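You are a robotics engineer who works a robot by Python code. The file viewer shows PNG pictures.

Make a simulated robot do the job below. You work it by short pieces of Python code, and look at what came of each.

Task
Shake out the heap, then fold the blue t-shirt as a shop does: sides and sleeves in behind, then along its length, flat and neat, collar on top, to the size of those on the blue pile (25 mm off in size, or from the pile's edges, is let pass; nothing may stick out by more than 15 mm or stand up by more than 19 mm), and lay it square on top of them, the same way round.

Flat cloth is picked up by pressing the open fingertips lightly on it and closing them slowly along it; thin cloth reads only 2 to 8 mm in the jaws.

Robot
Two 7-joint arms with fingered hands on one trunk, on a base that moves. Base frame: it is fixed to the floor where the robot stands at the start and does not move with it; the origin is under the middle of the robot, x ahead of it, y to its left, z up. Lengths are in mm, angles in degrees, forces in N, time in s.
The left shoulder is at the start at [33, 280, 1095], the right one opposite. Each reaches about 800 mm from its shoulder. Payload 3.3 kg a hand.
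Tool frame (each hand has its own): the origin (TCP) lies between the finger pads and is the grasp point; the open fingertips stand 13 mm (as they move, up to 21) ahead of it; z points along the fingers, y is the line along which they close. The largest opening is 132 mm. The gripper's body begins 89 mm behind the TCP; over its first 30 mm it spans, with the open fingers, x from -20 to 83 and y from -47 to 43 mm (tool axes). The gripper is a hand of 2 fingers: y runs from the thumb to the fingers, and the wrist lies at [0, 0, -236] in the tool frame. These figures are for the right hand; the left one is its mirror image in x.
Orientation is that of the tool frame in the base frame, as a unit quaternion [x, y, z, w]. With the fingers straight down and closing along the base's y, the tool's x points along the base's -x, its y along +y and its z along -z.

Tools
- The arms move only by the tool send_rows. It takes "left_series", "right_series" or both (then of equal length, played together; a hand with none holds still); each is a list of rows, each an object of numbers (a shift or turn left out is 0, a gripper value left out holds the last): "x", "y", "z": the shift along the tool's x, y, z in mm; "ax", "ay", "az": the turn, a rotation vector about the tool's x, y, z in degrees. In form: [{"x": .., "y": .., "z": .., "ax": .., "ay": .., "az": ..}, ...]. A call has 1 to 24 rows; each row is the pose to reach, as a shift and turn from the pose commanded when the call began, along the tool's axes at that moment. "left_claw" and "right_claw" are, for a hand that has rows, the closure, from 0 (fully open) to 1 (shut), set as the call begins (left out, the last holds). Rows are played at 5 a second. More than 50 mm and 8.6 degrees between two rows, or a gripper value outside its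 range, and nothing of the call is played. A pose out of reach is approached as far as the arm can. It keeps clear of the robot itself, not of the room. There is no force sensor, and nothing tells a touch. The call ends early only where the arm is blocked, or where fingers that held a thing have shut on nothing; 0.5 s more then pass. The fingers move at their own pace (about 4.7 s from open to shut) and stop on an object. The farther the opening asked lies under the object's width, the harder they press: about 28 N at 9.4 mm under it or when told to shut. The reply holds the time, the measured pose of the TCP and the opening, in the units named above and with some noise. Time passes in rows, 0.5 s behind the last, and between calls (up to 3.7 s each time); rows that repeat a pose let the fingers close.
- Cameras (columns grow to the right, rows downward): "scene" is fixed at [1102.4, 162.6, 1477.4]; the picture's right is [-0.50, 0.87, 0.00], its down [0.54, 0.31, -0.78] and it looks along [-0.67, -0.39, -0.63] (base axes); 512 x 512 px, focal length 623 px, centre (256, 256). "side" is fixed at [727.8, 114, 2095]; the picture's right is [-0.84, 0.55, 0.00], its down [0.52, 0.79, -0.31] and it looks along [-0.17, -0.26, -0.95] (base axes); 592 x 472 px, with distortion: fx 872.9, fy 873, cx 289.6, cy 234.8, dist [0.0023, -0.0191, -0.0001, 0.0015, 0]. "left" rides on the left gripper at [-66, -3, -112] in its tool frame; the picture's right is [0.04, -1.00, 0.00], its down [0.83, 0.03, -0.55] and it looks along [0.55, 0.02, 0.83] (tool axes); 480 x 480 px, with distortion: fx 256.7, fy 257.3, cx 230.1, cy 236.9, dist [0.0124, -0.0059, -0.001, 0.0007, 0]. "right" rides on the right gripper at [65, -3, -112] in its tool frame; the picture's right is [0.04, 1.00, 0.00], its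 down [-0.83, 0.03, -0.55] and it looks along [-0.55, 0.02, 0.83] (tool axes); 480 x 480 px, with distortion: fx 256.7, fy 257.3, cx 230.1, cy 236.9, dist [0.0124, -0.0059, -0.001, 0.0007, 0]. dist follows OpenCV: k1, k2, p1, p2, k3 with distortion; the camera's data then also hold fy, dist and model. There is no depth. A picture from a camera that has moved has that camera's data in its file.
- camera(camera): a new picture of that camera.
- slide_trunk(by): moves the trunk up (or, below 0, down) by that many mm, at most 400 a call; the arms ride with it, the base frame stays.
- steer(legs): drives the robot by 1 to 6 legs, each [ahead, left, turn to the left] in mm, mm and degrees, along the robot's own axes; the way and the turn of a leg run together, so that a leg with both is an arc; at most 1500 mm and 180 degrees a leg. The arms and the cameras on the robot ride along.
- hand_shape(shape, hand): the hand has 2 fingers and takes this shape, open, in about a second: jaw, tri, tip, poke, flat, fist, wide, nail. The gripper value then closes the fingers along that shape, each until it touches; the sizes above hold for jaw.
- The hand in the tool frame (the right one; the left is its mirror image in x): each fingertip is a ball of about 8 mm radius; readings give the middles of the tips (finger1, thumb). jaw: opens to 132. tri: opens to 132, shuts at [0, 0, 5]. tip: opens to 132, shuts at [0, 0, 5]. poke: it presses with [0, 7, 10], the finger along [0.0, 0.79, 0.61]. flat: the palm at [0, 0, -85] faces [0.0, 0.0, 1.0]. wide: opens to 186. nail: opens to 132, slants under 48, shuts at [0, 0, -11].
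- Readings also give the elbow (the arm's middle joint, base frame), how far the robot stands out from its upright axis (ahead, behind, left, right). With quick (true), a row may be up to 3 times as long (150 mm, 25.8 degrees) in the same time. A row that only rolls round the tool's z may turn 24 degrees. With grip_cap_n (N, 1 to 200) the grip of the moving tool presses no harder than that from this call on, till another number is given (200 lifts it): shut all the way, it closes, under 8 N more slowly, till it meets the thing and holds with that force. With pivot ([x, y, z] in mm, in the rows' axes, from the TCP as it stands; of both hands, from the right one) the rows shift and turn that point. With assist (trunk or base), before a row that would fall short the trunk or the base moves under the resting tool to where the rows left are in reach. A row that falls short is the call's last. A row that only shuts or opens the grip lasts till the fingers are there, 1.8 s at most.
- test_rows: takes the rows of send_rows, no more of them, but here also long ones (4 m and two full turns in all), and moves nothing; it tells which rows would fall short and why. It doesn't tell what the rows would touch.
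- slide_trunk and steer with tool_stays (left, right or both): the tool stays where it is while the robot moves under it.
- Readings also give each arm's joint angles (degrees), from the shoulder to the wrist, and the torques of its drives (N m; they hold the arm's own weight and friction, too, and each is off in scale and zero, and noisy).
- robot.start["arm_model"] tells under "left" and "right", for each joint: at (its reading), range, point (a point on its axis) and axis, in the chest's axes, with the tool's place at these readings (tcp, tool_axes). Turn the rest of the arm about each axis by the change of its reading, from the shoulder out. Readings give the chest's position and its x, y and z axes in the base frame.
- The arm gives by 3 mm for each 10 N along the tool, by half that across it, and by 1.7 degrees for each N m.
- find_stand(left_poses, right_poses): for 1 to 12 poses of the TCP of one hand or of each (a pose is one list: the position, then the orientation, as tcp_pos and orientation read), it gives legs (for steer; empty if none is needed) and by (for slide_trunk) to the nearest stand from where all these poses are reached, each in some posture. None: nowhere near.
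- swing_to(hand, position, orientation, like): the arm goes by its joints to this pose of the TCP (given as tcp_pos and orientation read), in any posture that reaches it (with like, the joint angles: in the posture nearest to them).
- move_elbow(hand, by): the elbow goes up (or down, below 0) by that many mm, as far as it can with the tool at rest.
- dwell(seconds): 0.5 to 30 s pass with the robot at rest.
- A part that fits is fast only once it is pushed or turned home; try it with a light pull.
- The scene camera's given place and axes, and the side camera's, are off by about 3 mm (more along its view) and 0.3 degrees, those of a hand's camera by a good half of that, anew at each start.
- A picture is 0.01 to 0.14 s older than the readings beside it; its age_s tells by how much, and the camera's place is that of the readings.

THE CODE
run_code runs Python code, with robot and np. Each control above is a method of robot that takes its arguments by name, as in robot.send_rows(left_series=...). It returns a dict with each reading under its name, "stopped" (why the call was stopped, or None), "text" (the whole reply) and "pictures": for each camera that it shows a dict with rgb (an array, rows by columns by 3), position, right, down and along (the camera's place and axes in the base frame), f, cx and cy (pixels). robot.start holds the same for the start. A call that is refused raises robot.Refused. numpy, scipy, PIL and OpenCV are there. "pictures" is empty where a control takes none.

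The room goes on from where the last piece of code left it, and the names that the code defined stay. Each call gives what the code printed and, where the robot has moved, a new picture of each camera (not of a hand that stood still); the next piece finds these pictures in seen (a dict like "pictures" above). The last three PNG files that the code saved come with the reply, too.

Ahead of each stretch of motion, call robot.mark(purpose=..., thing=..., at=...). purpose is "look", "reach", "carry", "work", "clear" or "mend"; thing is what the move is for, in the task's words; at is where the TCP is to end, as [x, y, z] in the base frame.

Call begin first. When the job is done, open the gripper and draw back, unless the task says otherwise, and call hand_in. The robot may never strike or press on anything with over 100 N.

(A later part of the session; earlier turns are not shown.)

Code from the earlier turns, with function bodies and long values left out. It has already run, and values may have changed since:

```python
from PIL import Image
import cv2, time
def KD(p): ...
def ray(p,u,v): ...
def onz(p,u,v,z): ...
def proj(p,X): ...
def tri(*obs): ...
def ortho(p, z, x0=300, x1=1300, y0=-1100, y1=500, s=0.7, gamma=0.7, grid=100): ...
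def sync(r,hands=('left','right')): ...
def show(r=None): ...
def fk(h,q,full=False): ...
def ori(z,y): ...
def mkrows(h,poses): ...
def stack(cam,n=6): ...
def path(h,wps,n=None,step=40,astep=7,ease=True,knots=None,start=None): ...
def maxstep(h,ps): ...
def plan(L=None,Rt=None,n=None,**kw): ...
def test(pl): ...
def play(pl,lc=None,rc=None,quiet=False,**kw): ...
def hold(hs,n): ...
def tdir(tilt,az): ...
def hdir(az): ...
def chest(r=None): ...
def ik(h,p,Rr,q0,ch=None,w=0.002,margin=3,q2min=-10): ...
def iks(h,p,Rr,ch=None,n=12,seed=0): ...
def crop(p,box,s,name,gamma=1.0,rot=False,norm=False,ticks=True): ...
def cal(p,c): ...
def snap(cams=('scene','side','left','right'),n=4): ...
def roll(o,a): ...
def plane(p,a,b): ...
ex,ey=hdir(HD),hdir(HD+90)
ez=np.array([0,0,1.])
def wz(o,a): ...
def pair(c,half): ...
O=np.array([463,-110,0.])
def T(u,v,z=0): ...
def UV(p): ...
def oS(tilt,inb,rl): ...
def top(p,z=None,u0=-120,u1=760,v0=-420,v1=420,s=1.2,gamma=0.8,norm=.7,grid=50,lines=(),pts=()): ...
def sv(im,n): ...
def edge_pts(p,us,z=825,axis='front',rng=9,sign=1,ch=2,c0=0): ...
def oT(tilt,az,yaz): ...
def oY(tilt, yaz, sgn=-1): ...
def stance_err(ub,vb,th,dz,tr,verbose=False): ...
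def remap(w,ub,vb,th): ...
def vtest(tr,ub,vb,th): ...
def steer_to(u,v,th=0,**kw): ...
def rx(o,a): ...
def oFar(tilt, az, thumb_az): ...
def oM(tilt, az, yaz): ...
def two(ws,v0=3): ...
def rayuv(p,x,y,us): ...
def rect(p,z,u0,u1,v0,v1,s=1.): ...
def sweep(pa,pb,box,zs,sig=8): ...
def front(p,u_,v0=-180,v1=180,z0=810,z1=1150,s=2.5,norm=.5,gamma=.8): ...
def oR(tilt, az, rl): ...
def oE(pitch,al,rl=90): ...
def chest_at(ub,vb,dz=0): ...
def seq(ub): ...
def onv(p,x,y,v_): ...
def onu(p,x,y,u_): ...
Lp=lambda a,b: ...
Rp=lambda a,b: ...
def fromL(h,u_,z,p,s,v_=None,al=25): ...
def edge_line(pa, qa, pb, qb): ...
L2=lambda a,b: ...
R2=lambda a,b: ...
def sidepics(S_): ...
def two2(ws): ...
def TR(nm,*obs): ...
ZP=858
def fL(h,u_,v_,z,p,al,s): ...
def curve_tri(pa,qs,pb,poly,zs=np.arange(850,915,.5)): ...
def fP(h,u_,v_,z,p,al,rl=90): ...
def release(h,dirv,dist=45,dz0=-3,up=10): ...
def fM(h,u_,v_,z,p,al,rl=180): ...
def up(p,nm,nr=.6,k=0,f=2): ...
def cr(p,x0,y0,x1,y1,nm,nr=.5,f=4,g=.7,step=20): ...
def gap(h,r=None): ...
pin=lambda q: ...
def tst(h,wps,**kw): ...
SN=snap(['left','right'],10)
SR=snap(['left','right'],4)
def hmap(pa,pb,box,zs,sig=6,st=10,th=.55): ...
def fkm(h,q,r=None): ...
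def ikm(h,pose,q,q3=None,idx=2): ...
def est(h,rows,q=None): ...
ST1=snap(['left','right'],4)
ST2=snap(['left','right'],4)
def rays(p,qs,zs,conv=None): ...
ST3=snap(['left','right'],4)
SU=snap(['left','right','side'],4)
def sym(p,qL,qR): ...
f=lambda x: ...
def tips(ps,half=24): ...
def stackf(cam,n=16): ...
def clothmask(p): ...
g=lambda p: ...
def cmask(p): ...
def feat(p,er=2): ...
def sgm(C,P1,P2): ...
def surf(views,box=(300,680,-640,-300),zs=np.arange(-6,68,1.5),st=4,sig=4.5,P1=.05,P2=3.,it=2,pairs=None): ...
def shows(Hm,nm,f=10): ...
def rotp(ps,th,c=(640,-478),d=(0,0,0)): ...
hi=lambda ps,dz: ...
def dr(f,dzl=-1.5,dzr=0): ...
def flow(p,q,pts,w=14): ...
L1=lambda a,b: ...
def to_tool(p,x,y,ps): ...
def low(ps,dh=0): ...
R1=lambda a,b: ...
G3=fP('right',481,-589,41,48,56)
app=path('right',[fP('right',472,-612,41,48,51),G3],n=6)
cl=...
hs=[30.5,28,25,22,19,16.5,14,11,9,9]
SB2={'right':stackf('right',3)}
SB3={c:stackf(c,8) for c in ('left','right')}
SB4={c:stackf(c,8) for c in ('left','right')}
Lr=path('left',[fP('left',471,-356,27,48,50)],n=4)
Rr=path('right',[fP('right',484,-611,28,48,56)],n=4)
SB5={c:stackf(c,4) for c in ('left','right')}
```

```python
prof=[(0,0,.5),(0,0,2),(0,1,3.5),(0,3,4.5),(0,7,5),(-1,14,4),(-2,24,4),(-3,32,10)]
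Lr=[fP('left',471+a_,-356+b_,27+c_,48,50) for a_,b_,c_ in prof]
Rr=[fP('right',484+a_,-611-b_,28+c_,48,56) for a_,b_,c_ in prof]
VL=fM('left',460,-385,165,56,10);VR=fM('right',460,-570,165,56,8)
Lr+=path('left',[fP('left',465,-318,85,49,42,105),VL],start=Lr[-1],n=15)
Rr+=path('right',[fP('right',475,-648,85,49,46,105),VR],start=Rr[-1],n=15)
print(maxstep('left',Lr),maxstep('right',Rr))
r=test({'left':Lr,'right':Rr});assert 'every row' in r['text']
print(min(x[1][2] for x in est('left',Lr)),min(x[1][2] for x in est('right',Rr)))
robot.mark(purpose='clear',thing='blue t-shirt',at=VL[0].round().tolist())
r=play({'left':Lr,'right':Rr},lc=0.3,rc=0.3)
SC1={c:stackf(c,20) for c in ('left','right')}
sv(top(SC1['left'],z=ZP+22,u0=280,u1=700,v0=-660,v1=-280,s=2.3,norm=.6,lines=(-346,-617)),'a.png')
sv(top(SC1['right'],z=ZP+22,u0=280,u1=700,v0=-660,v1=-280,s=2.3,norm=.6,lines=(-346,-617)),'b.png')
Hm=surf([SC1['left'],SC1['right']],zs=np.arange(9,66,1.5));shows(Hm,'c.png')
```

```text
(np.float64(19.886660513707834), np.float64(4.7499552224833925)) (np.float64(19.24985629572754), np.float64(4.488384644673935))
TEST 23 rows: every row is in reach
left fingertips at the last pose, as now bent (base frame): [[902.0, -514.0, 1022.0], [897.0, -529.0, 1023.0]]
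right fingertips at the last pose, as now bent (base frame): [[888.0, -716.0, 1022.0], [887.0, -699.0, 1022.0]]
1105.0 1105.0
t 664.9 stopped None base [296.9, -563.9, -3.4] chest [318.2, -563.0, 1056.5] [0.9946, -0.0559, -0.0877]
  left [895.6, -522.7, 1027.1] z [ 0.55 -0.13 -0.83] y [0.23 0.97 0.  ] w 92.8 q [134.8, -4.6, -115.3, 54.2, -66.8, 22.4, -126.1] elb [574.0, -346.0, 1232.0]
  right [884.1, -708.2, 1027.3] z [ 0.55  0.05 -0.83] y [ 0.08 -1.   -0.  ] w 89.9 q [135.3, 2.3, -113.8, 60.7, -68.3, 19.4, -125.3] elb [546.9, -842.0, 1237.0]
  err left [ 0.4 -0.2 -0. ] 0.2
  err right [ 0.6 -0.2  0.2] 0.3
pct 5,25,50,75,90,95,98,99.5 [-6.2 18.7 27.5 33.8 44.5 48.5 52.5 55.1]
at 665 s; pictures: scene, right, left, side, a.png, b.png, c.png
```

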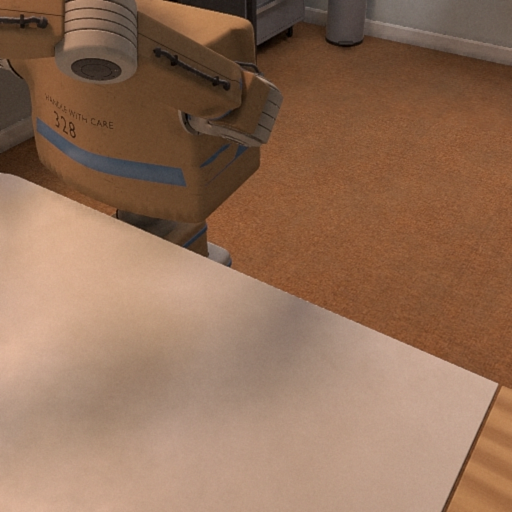

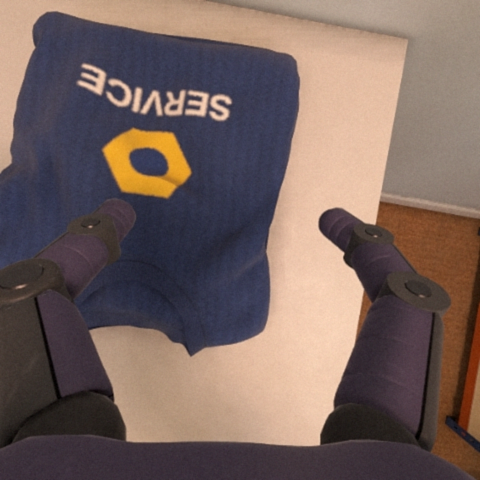

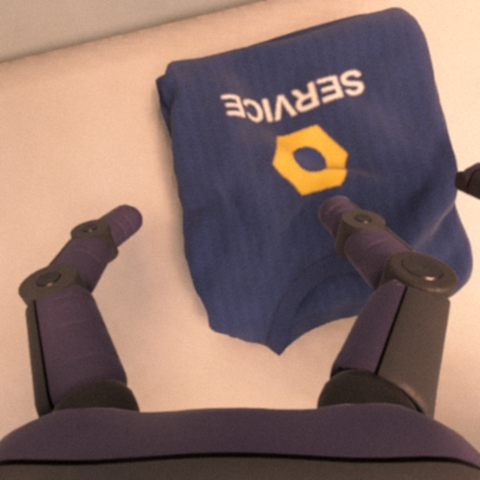

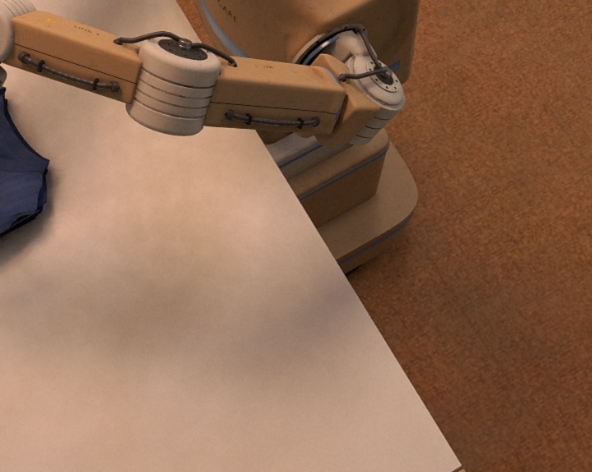

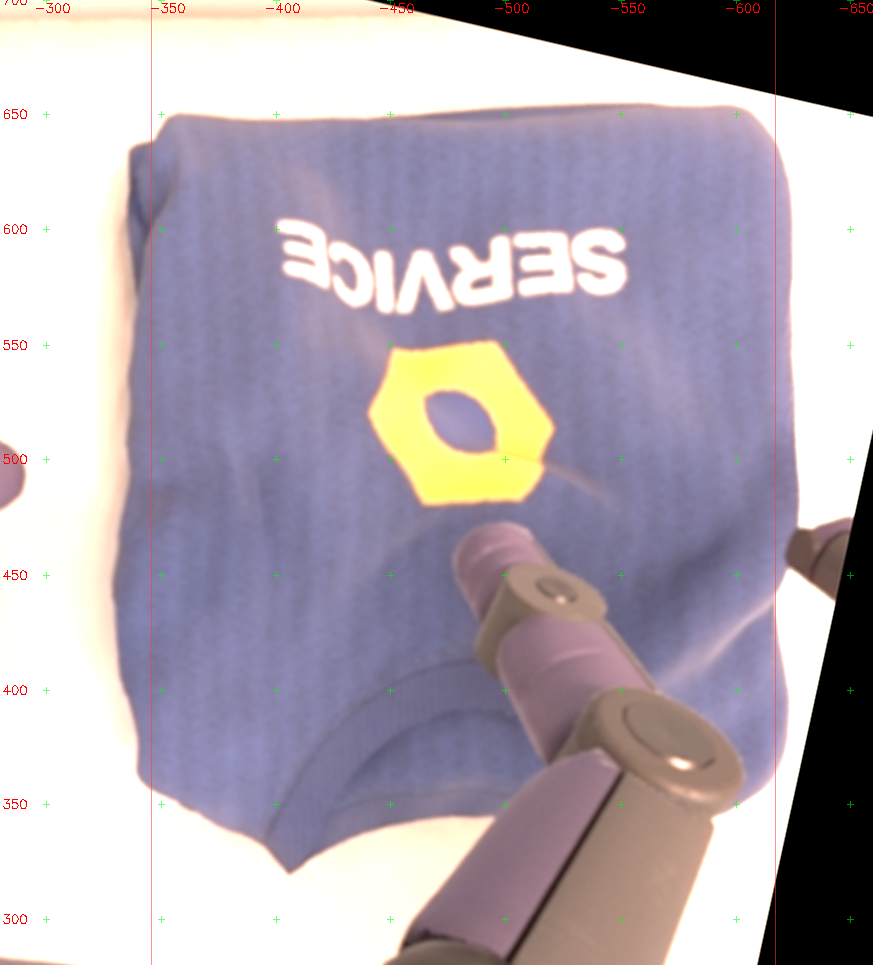

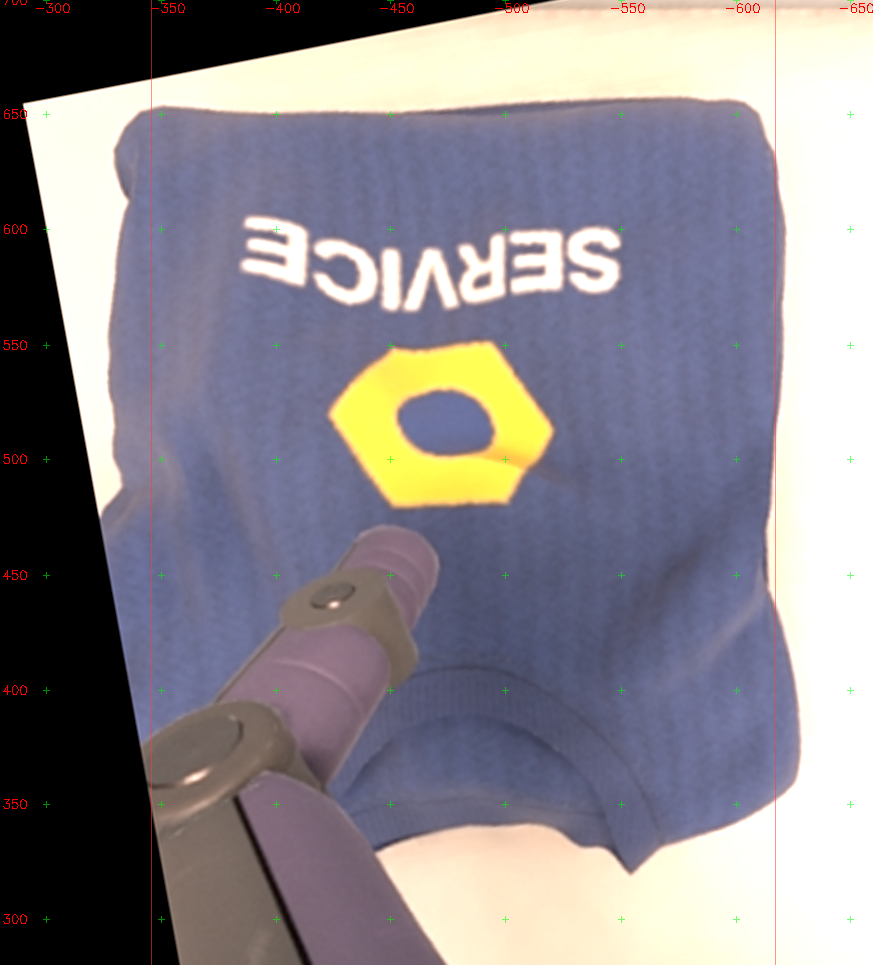

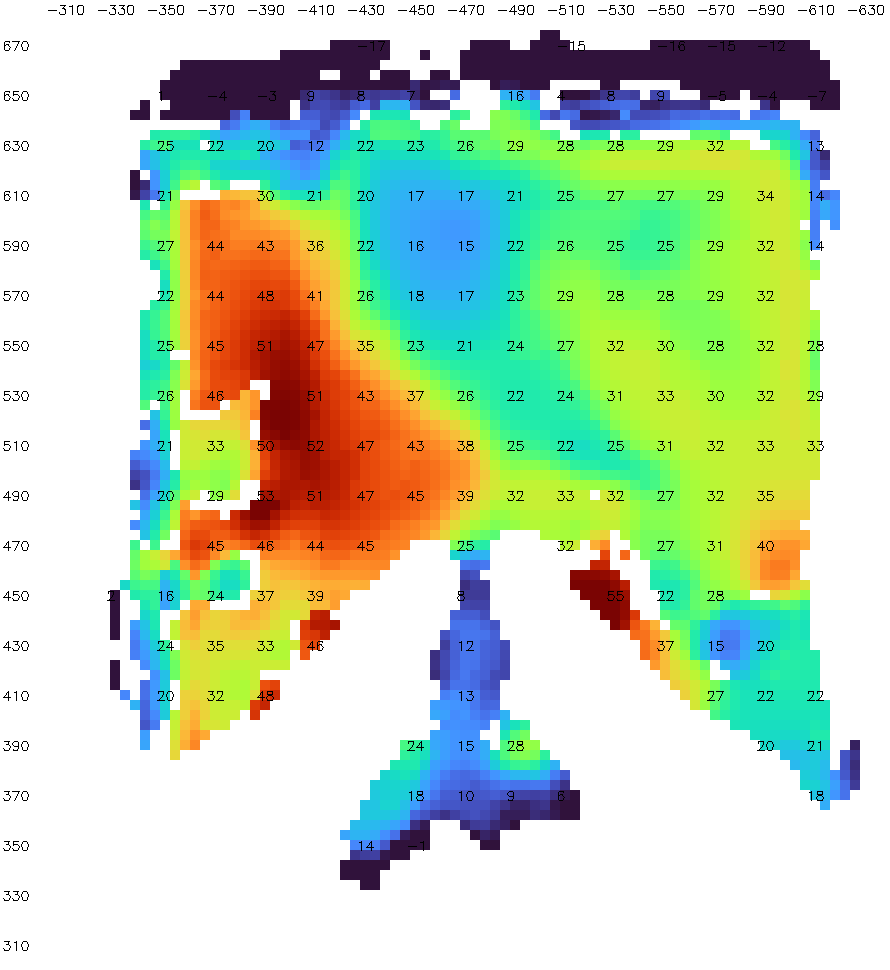

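```python
H1=fM('left',548,-400,36,15,10)
Lr=path('left',[fM('left',520,-395,110,28,10),hi(H1,34)],n=16)
dn=path('left',[H1],start=Lr[-1],n=5)
r=test({'left':Lr+dn});e=est('left',Lr+dn);print(e[-1],min(x[1][2] for x in e),maxstep('left',Lr))
w=H1[0]+H1[1].apply([0,0,-236]);print('wrist',UV(w)-[0,0,ZP],'body',UV(H1[0]+H1[1].apply([20,0,-89]))-[0,0,ZP],UV(H1[0]+H1[1].apply([22,0,-138]))-[0,0,ZP])
```

```text
TEST 21 rows: every row is in reach
left fingertips at the last pose, as now bent (base frame): [[998.0, -490.0, 895.0], [972.0, -597.0, 895.0]]
([110.0, 1.0, -132.0, 78.0, -21.0, -47.0, -119.0], [185.0, -192.0, 1115.0]) 1115.0 (np.float64(11.308657569656438), np.float64(2.847222222222234))
wrist [ 318.74845054 -359.57676646   98.37538987] body [ 453.48464315 -383.3343925    41.01047371] [ 406.36355826 -375.02567387   51.76075527]
at 665 s; pictures: scene, side
```

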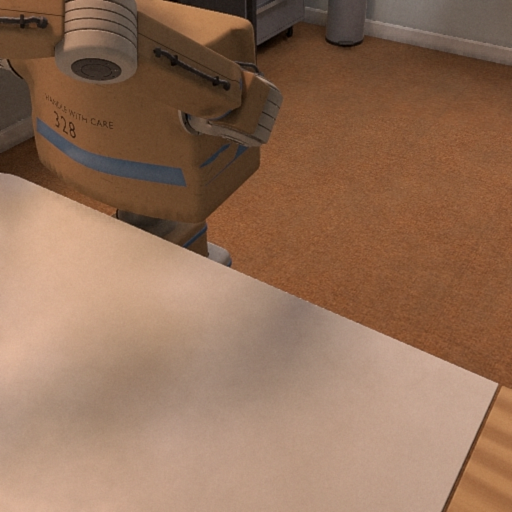

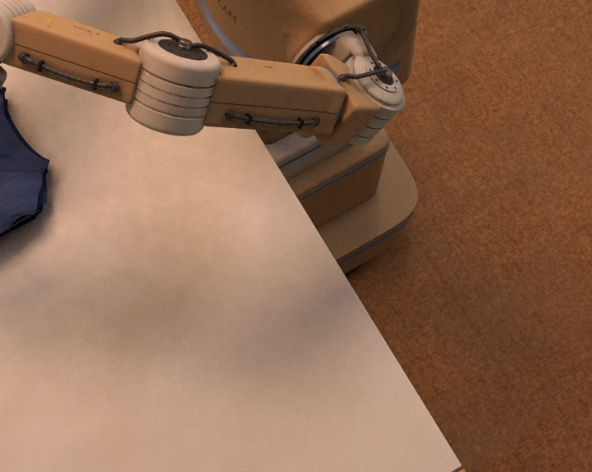

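```python
robot.mark(purpose='work',thing='blue t-shirt, pat the hump over the left sleeve flat',at=H1[0].round().tolist())
r=play({'left':Lr},lc=1.0,quiet=True)
SD0={c:stackf(c,8) for c in ('left','right')}
r=play({'left':dn+[H1]});print(r['left_joint torques']);gap('left')
SD1={c:stackf(c,4) for c in ('left','right')}
up(SD0['left'],'a.png',.55);up(SD1['left'],'b.png',.55);up(SD1['right'],'c.png',.5)
```

```text
t 672.0 stopped None base [296.9, -563.9, -3.4] chest [318.3, -562.9, 1057.4] [0.9946, -0.0559, -0.0874]
  left [980.8, -542.8, 895.8] z [ 0.94 -0.22 -0.26] y [ 0.23  0.97 -0.  ] w 0.0 q [108.0, 4.4, -126.7, 79.3, -20.7, -48.5, -125.2] elb [636.0, -300.0, 1107.0]
  right [883.8, -708.0, 1027.6] z [ 0.55  0.05 -0.83] y [ 0.08 -1.   -0.  ] w 89.9 q [135.3, 2.4, -113.7, 61.1, -68.3, 19.3, -125.1] elb [547.1, -843.0, 1238.0]
  err left [ 0.7 -0.3  0.5] 0.3
[15.83, 1.26, 4.45, -2.04, 0.69, -0.6, 0.04]
left_fingertips [[-0.6, 2.6, 5.2], [0.6, -7.3, 3.5]]
at 672 s; pictures: scene, left, side, a.png, b.png, c.png
```

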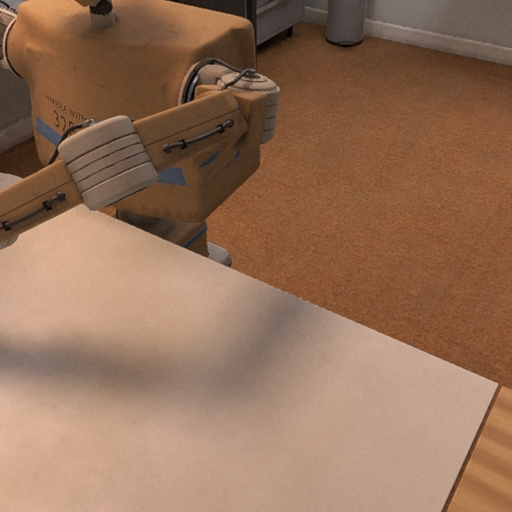

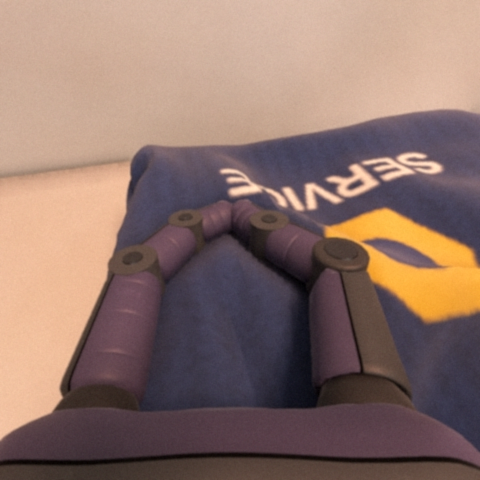

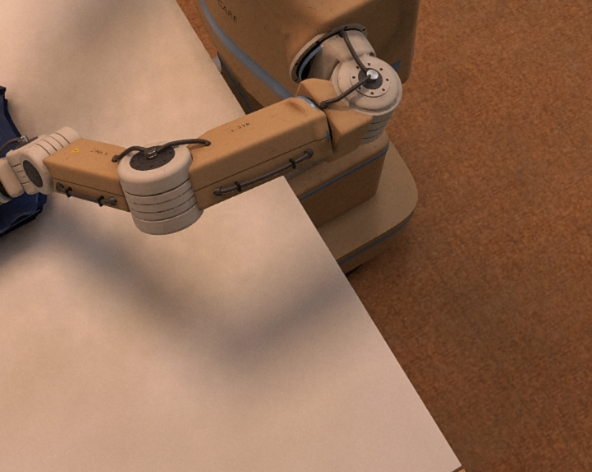

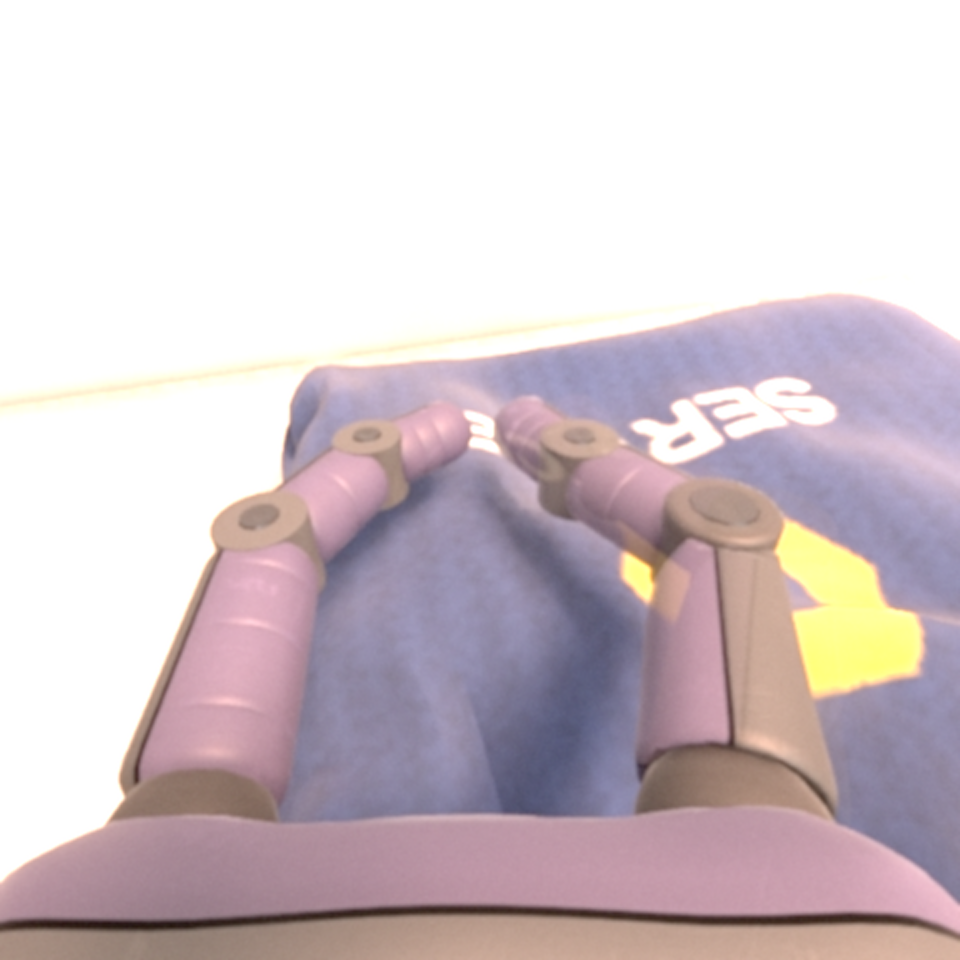

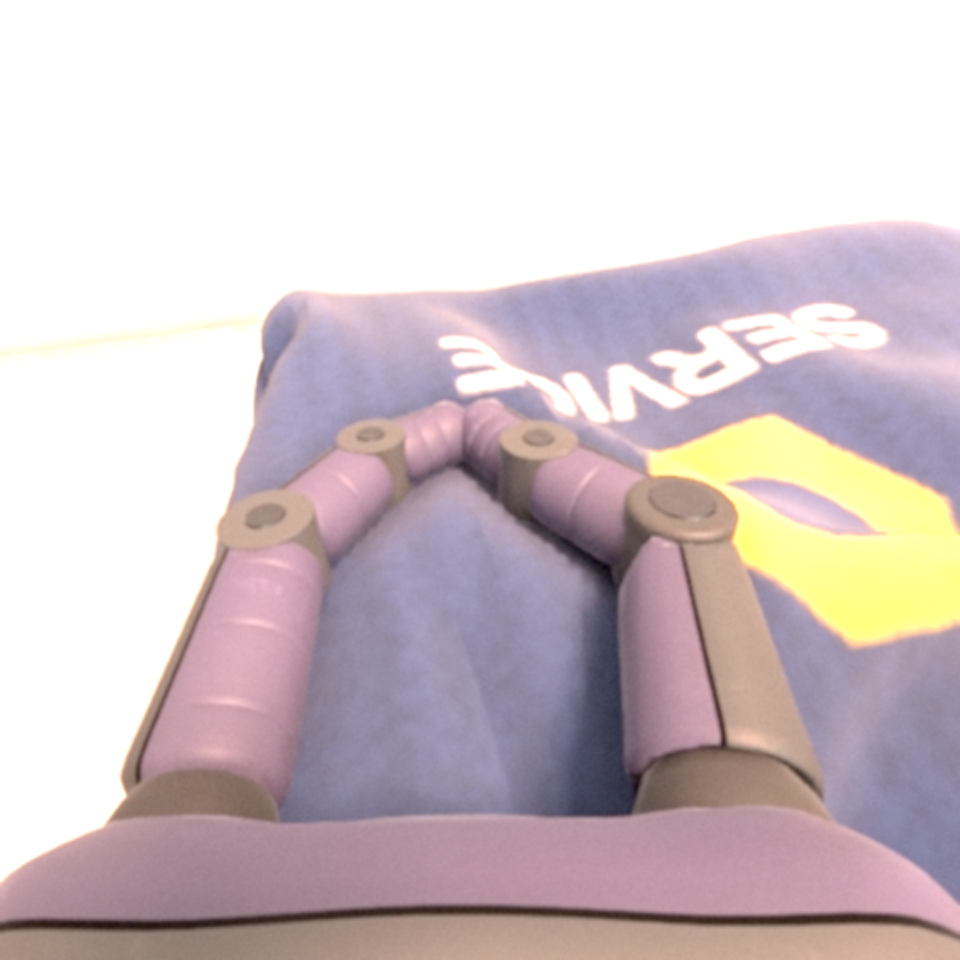

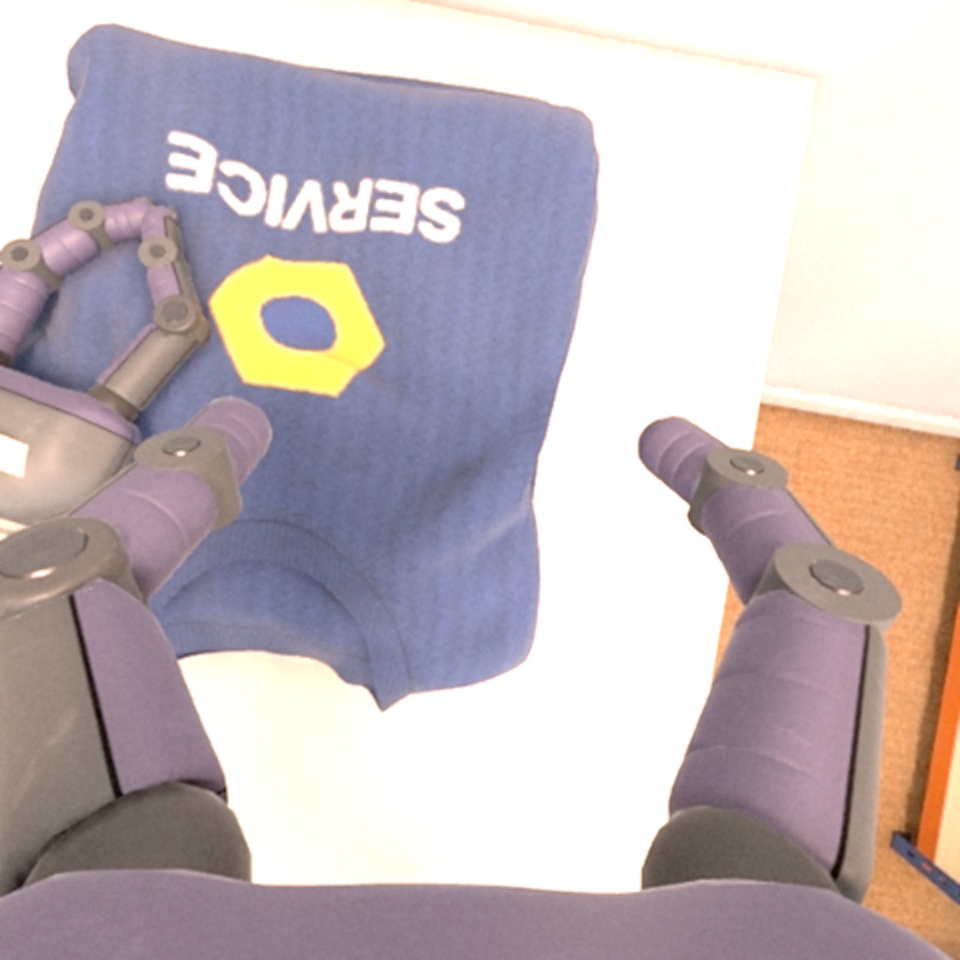

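```python
r=play({'left':[hi(H1,-4),hi(H1,-7.5),hi(H1,-9),hi(H1,-9)]});print(r['left_joint torques']);gap('left')
robot.mark(purpose='clear',thing='blue t-shirt',at=hi(H1,40)[0].round().tolist())
r=play({'left':path('left',[hi(H1,40)],n=6)},quiet=True)
SD2={c:stackf(c,12) for c in ('left','right')}
up(SD2['left'],'a.png',.55);up(SD2['right'],'b.png',.5)
pts=[(110,155),(95,85),(75,110),(60,150),(125,185),(110,125),(140,100),(160,190),(85,170)]
print(flow(SC1['right'],SD2['right'],pts,w=9))
```

```text
t 673.1 stopped None base [296.9, -563.9, -3.4] chest [318.1, -562.8, 1057.4] [0.9946, -0.0559, -0.0872]
  left [981.0, -542.8, 887.4] z [ 0.94 -0.22 -0.26] y [ 0.23  0.97 -0.  ] w 0.0 q [107.1, 4.0, -127.7, 78.6, -19.4, -48.8, -125.4] elb [637.0, -302.0, 1102.0]
  right [883.7, -708.0, 1027.7] z [ 0.55  0.05 -0.83] y [ 0.08 -1.   -0.  ] w 89.9 q [135.3, 2.4, -113.7, 61.0, -68.3, 19.3, -125.1] elb [547.1, -843.0, 1238.0]
  err left [ 0.9 -0.3  1.1] 0.3
[15.07, 1.08, 4.12, -1.85, 0.6, -0.47, 0.02]
left_fingertips [[-0.6, 2.6, 5.2], [0.6, -7.3, 3.5]]
[((110, 155), (1, 1), 0.98), ((95, 85), (2, 1), 0.85), ((75, 110), (19, 0), 0.57), ((60, 150), (37, -25), 0.53), ((125, 185), (1, 0), 0.98), ((110, 125), (1, -1), 0.93), ((140, 100), (1, -1), 0.98), ((160, 190), (0, 0), 0.99), ((85, 170), (20, -19), 0.63)]
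at 675 s; pictures: scene, left, side, a.png, b.png
```

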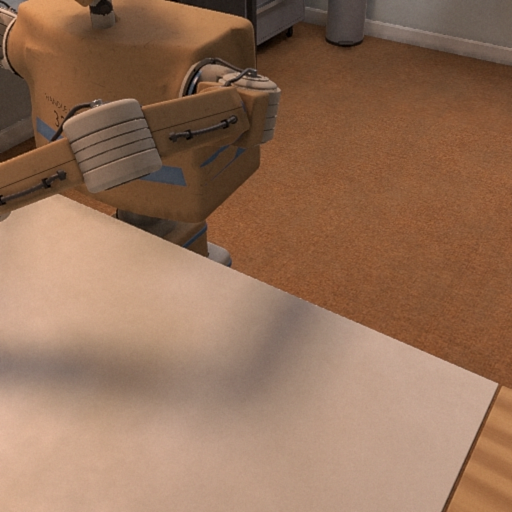

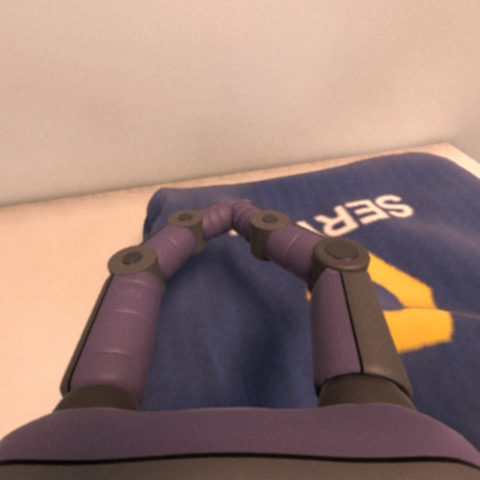

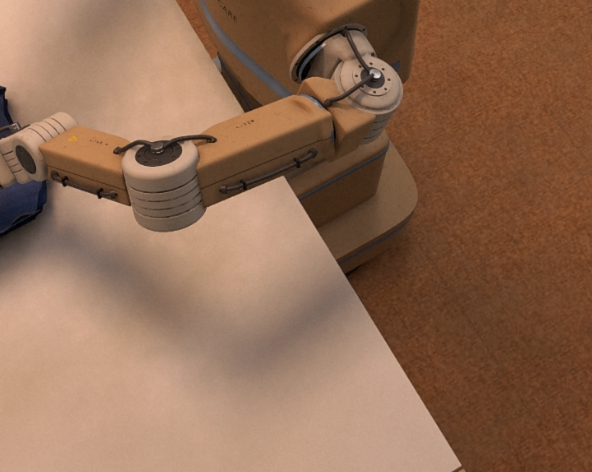

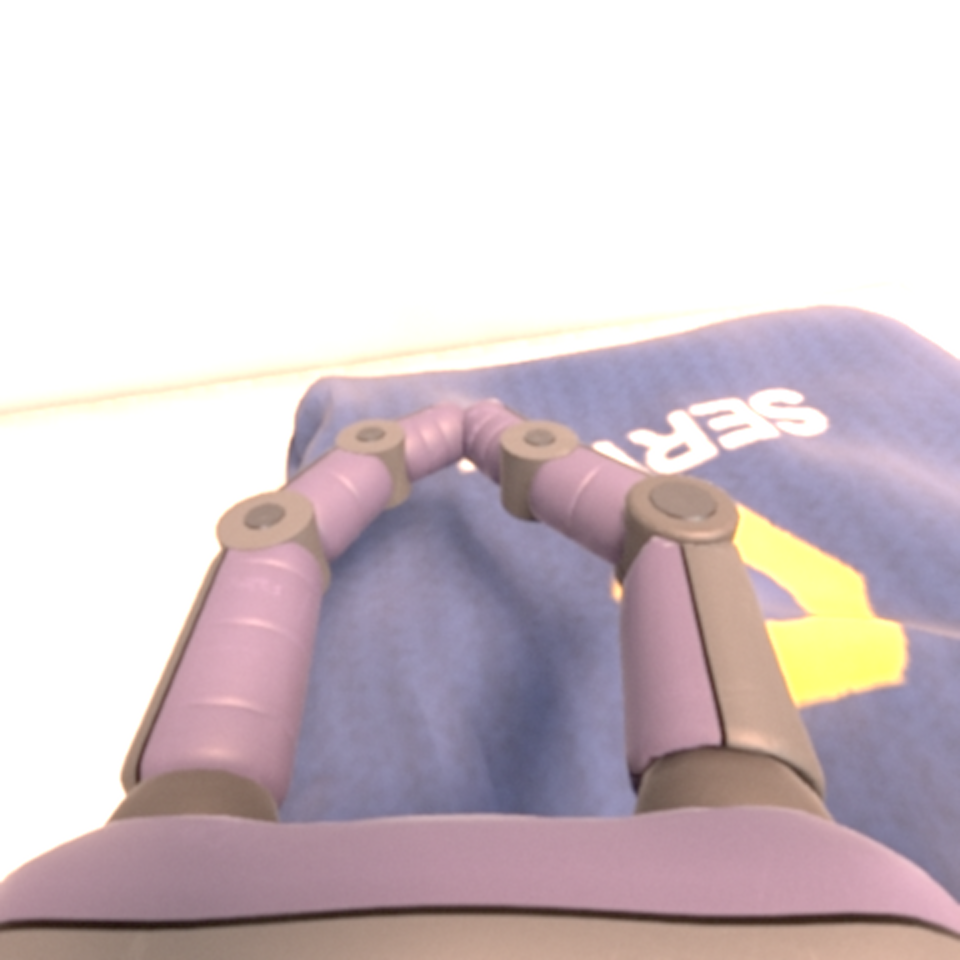

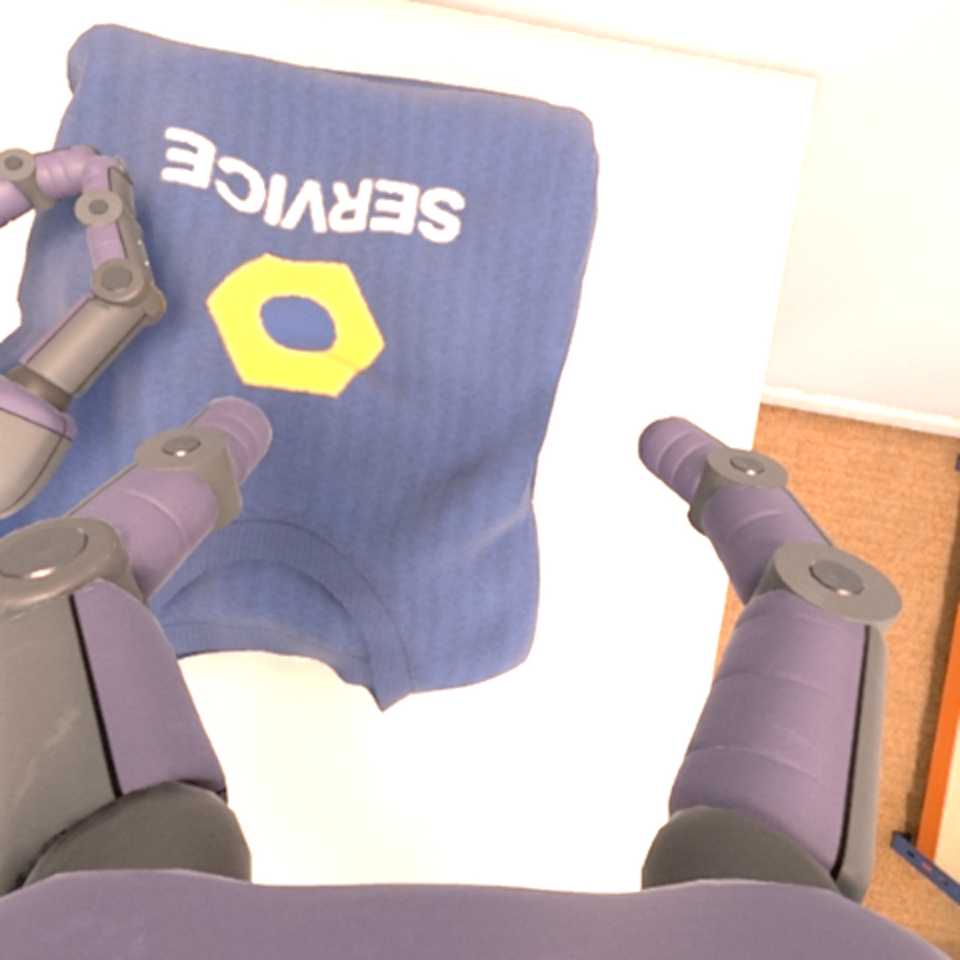

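```python
def relz(pa,pb,pts,z0,w=13):
    for (x,y),(dx,dy),s in flow(pa,pb,pts,w):
        X=onz(pa,x,y,ZP+z0);q=proj(pb,X[None])[0]
        qs=np.array([proj(pb,(X+ez*d)[None])[0] for d in np.arange(-20,10.1,.5)]);e=np.linalg.norm(qs-[x+dx,y+dy],axis=1)
        print((UV(X)-[0,0,ZP]).round(),'obs',(dx,dy),s,'pred',(q-[x,y]).round(1),'dz',np.arange(-20,10.1,.5)[e.argmin()],e.min().round(1))
relz(SD0['left'],SD2['left'],[(230,270),(200,290),(250,300),(220,320),(190,340),(280,330),(230,360),(280,370),(190,380),(380,218),(430,325)],50)
```

```text
[ 530. -396.   50.] obs (-15, 37) 0.55 pred [0.4 6. ] dz -20.0 21.1
[ 521. -379.   50.] obs (1, 9) 0.61 pred [1.5 5.7] dz -3.5 1.3
[ 511. -403.   50.] obs (-24, 16) 0.63 pred [-0.2  5.5] dz -13.5 23.3
[ 504. -387.   50.] obs (0, 7) 0.76 pred [0.9 5. ] dz -2.0 1.2
[ 498. -373.   50.] obs (0, 6) 0.83 pred [2.1 4.5] dz -0.5 2.6
[ 494. -412.   50.] obs (4, -21) 0.56 pred [-1.4  4.8] dz 10.0 17.4
[ 486. -388.   50.] obs (4, 19) 0.72 pred [0.6 3.9] dz -20.0 3.9
[ 479. -407.   50.] obs (33, -11) 0.46 pred [-1.5  3.6] dz 10.0 32.9
[ 482. -371.   50.] obs (0, 5) 0.74 pred [2.4 3.2] dz -0.5 3.0
[ 549. -492.   50.] obs (-4, 6) 0.98 pred [-4.   6.8] dz 0.5 0.4
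[ 484. -477.   50.] obs (-9, 5) 0.96 pred [-7.5  5. ] dz -1.0 1.0
at 675 s; pictures: none, as the robot has not moved
```

```python
def tile(ps,nm,nr=.4):
    ims=[cv2.resize((255*np.clip(p['rgb'].astype(np.float32)/255/nr,0,1)**.7).astype(np.uint8),None,fx=1.6,fy=1.6,interpolation=cv2.INTER_CUBIC) for p in ps]
    Image.fromarray(np.hstack(ims)).save(nm)
tile([SN['right'],SR['right']],'a.png')
tile([ST1['right'],ST2['right']],'b.png')
tile([ST3['right'],SU['right']],'c.png')
```

```text
at 675 s; pictures: a.png, b.png, c.png
```

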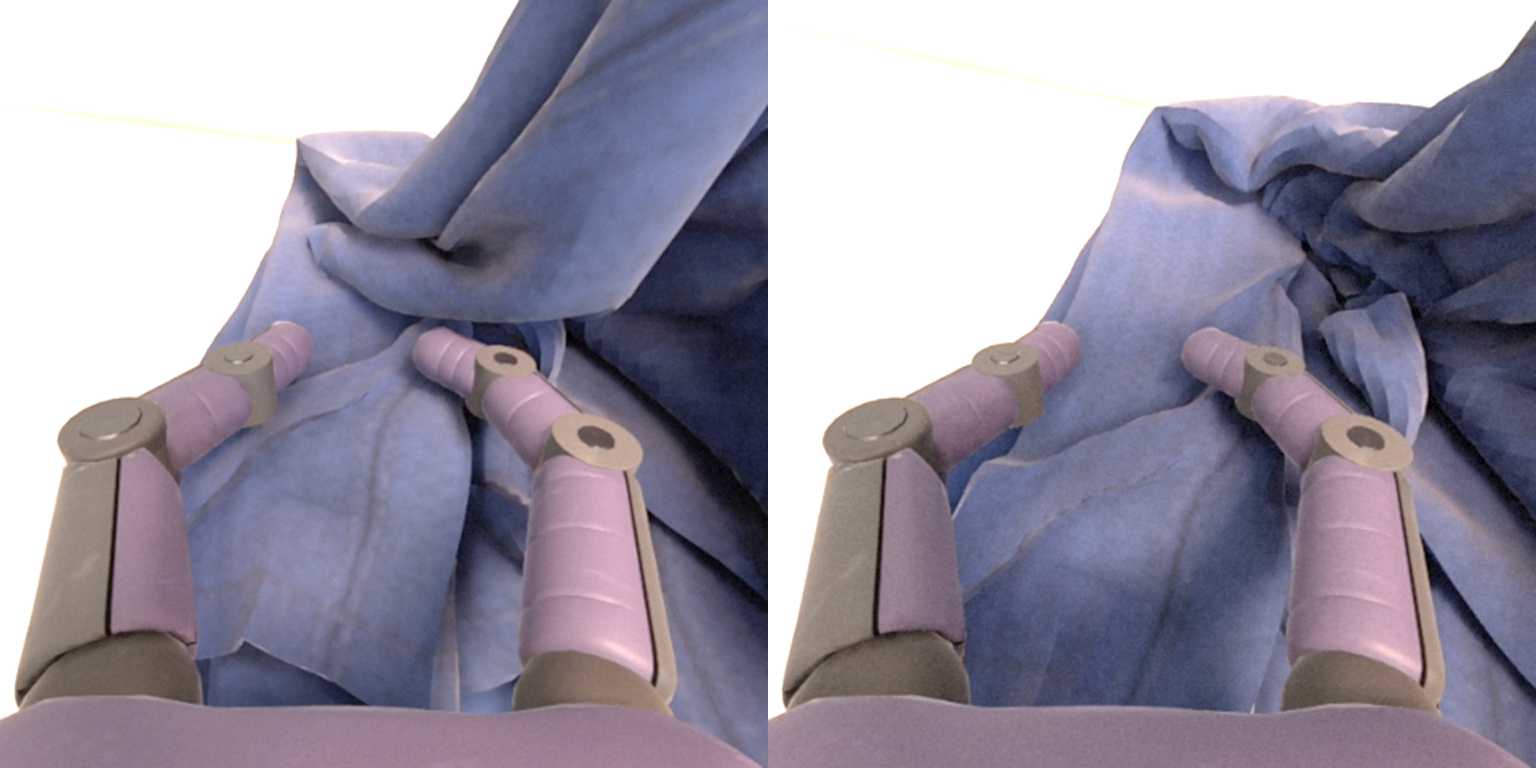

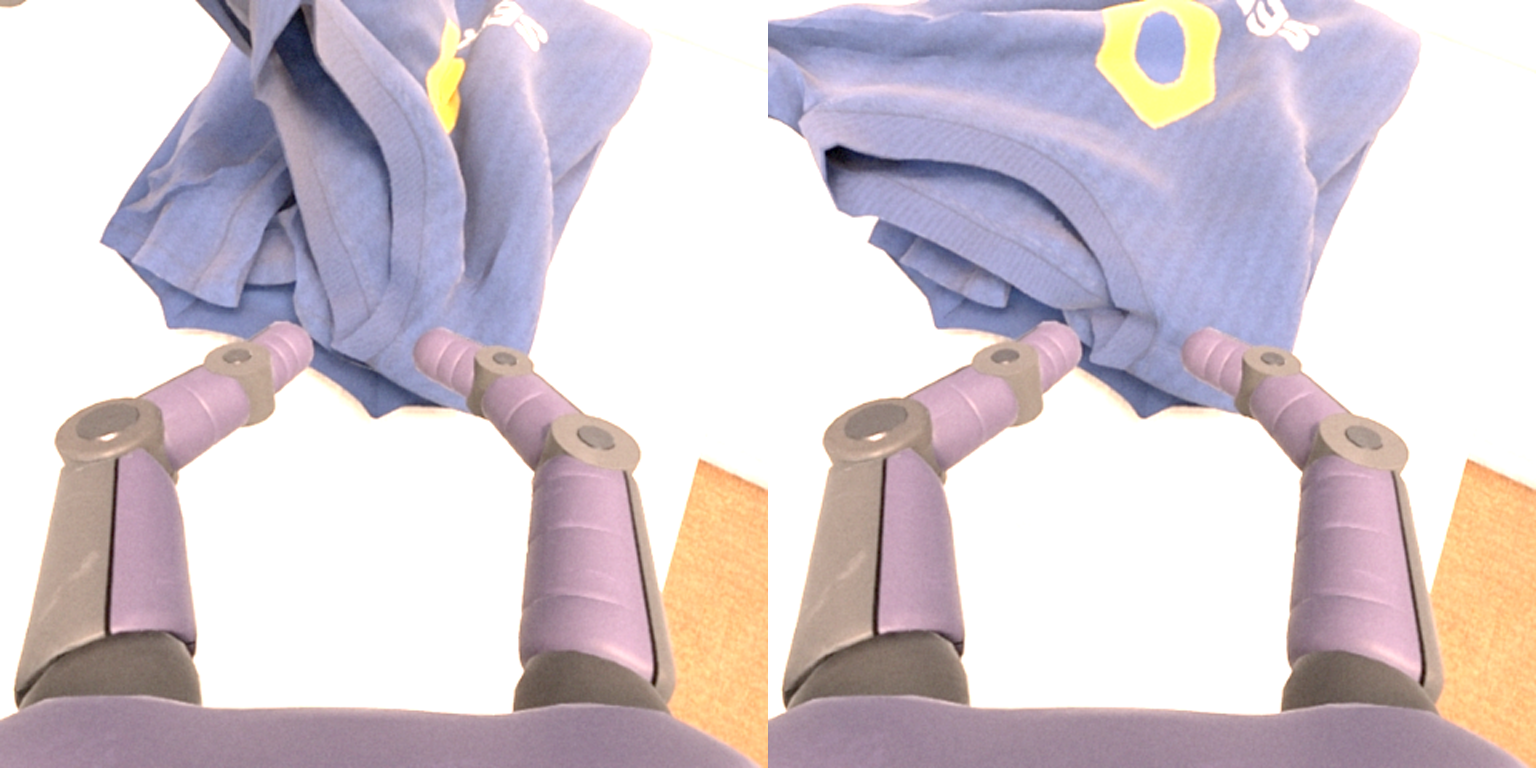

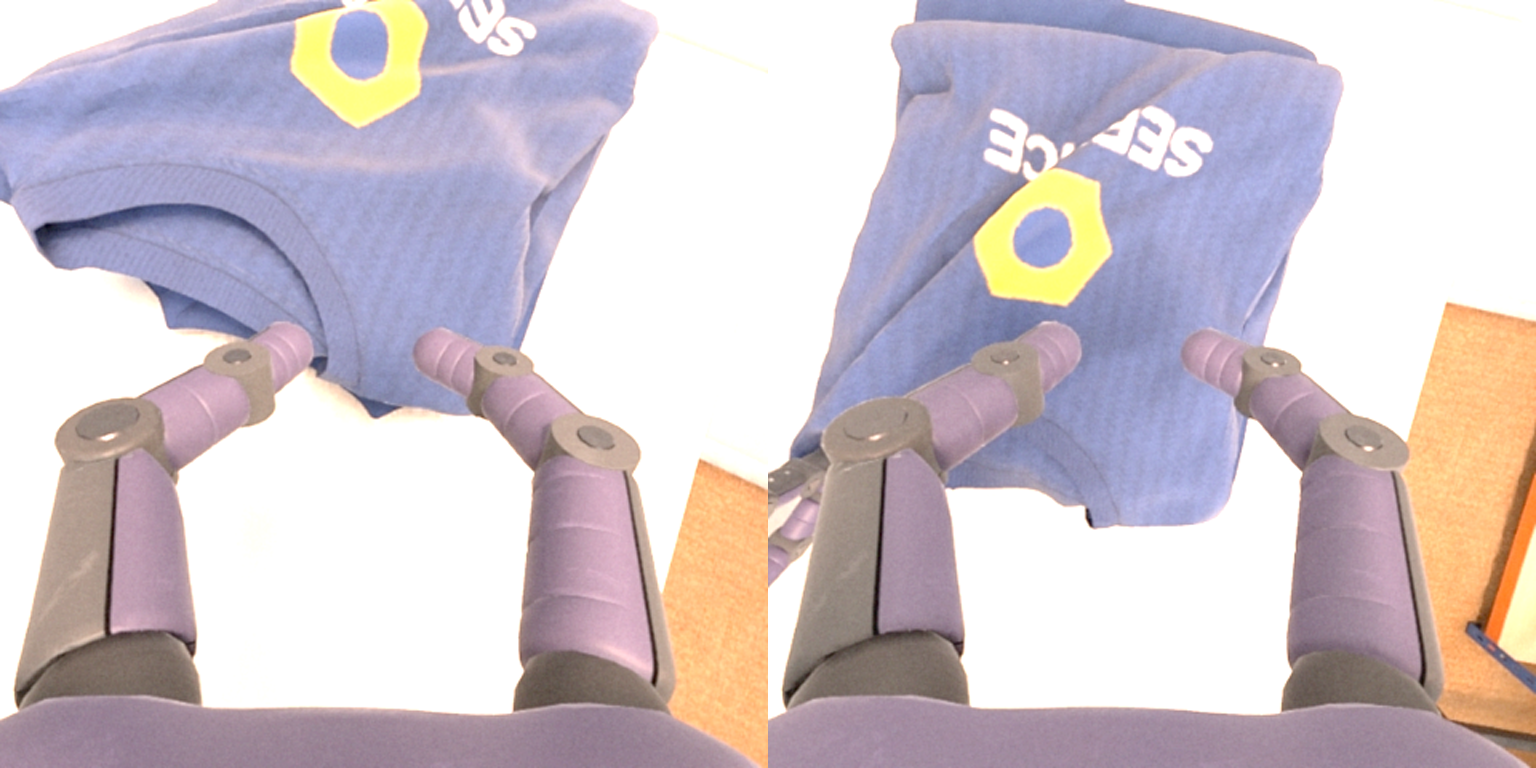

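```python
LK=fP('right',450,-665,62,16,36)
Rr=path('right',[fM('right',455,-640,135,38,22,135),LK],n=14)
H2=fM('left',512,-398,20,20,10)
Lr=path('left',[hi(H2,58)],n=6);Lr+=[Lr[-1]]*8
r=test({'right':Rr,'left':Lr});e=est('right',Rr);print(e[-1],maxstep('right',Rr),tips(LK,53),low(LK,27))
print('wrist',UV(LK[0]+LK[1].apply([0,0,-236]))-[0,0,ZP],'cam',UV(LK[0]+LK[1].apply([65,-3,-112]))-[0,0,ZP])
```

```text
TEST 14 rows: every row is in reach
left fingertips at the last pose, as now bent (base frame): [[950.0, -537.0, 937.0], [947.0, -546.0, 937.0]]
right fingertips at the last pose, as now bent (base frame): [[857.0, -811.0, 868.0], [883.0, -794.0, 973.0]]
([94.0, 61.0, -102.0, 109.0, -3.0, -13.0, -91.0], [69.0, -981.0, 1049.0]) (np.float64(15.33437150169932), np.float64(6.912977131295823)) [[437.4, -674.2, 11.3], [461.0, -657.0, 113.2]] -14.110308073996407
wrist [ 261.80215437 -801.73373853  128.70424011] cam [ 397.10913564 -783.77188084   97.40899307]
at 675 s; pictures: scene, side
```

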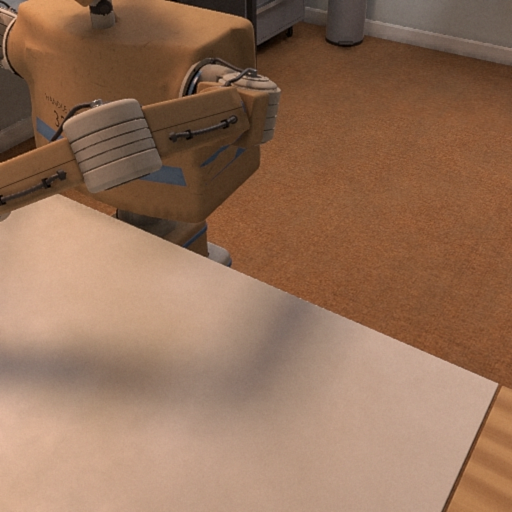

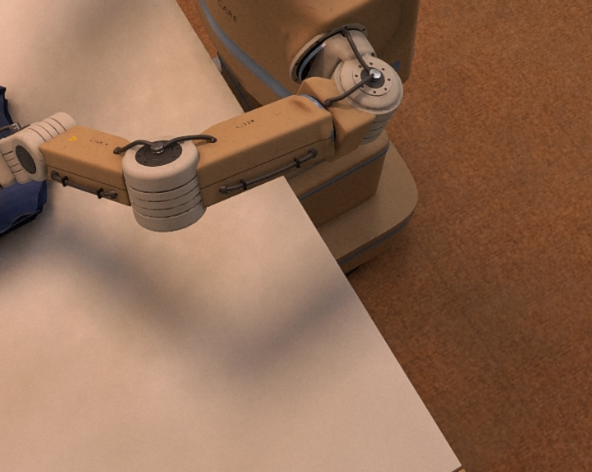

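```python
LK=fP('right',455,-665,53,14,34)
Rr=path('right',[fM('right',455,-645,130,36,22,130),LK],n=14)
print([(np.round(tips(q,53)[0]).tolist(),round(low(q,27))) for q in Rr[5::2]])
Lr=path('left',[hi(H2,58)],n=6);Lr+=[Lr[-1]]*8
assert 'every row' in test({'right':Rr,'left':Lr})['text']
robot.mark(purpose='look',thing='blue t-shirt, height of the hump',at=LK[0].round().tolist())
r=play({'left':Lr,'right':Rr})
SE0={c:stackf(c,8) for c in ('left','right')}
up(SE0['right'],'a.png',.45,k=-1)
def prof(p,nm,v_=-400,u0=300,u1=700,z0=-10,z1=90,s=3.,nr=.42):
    H=int((z1-z0)*s);W=int((u1-u0)*s)
    Z,U=np.meshgrid(z1-(np.arange(H)+.5)/s,u0+(np.arange(W)+.5)/s,indexing='ij')
    X=O+U.reshape(-1,1)*ex+v_*ey+ez*(ZP+Z.reshape(-1,1))
    uv=proj(p,X).astype(np.float32);im=cv2.remap(p['rgb'].astype(np.float32),uv[:,0].reshape(H,W),uv[:,1].reshape(H,W),cv2.INTER_CUBIC)
    im=np.ascontiguousarray((255*np.clip(im/255/nr,0,1)**.8).astype(np.uint8))
    for z in range(0,z1,10):
        for u_ in range(u0,u1,20): cv2.circle(im,(int((u_-u0)*s),int((z1-z)*s)),1,(255,0,0),-1)
        cv2.putText(im,str(z),(2,int((z1-z)*s)+4),0,.45,(255,0,0),1)
    for u_ in range(u0+20,u1,40): cv2.putText(im,str(u_),(int((u_-u0)*s)-12,12),0,.45,(255,0,0),1)
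    if nm: Image.fromarray(im).save(nm)
    return im
prof(SE0['right'],'b.png')
```

```text
[([448.0, -682.0, 112.0], 100), ([445.0, -686.0, 87.0], 70), ([444.0, -685.0, 56.0], 35), ([444.0, -679.0, 22.0], -2), ([444.0, -673.0, 2.0], -25)]
TEST 14 rows: every row is in reach
left fingertips at the last pose, as now bent (base frame): [[950.0, -537.0, 937.0], [947.0, -546.0, 937.0]]
right fingertips at the last pose, as now bent (base frame): [[863.0, -809.0, 858.0], [887.0, -796.0, 965.0]]
t 678.8 stopped None base [296.9, -563.9, -3.4] chest [317.9, -564.2, 1056.3] [0.9946, -0.0558, -0.0875]
  left [944.9, -539.2, 938.2] z [ 0.91 -0.22 -0.34] y [0.23 0.97 0.  ] w 10.7 q [114.7, 8.9, -116.0, 90.0, -39.9, -46.0, -117.4] elb [628.0, -280.0, 1144.0]
  right [870.6, -805.4, 912.7] z [ 0.84  0.49 -0.24] y [-0.21 -0.12 -0.97] w 89.9 q [91.9, 60.3, -103.2, 109.8, 1.7, -16.3, -93.0] elb [471.0, -1092.0, 1041.0]
  err left [ 0.5 -0.9  0.5] 0.1
  err right [ 0.3 -0.2  0.2] 0.1
at 691 s; pictures: scene, right, left, side, a.png, b.png
```

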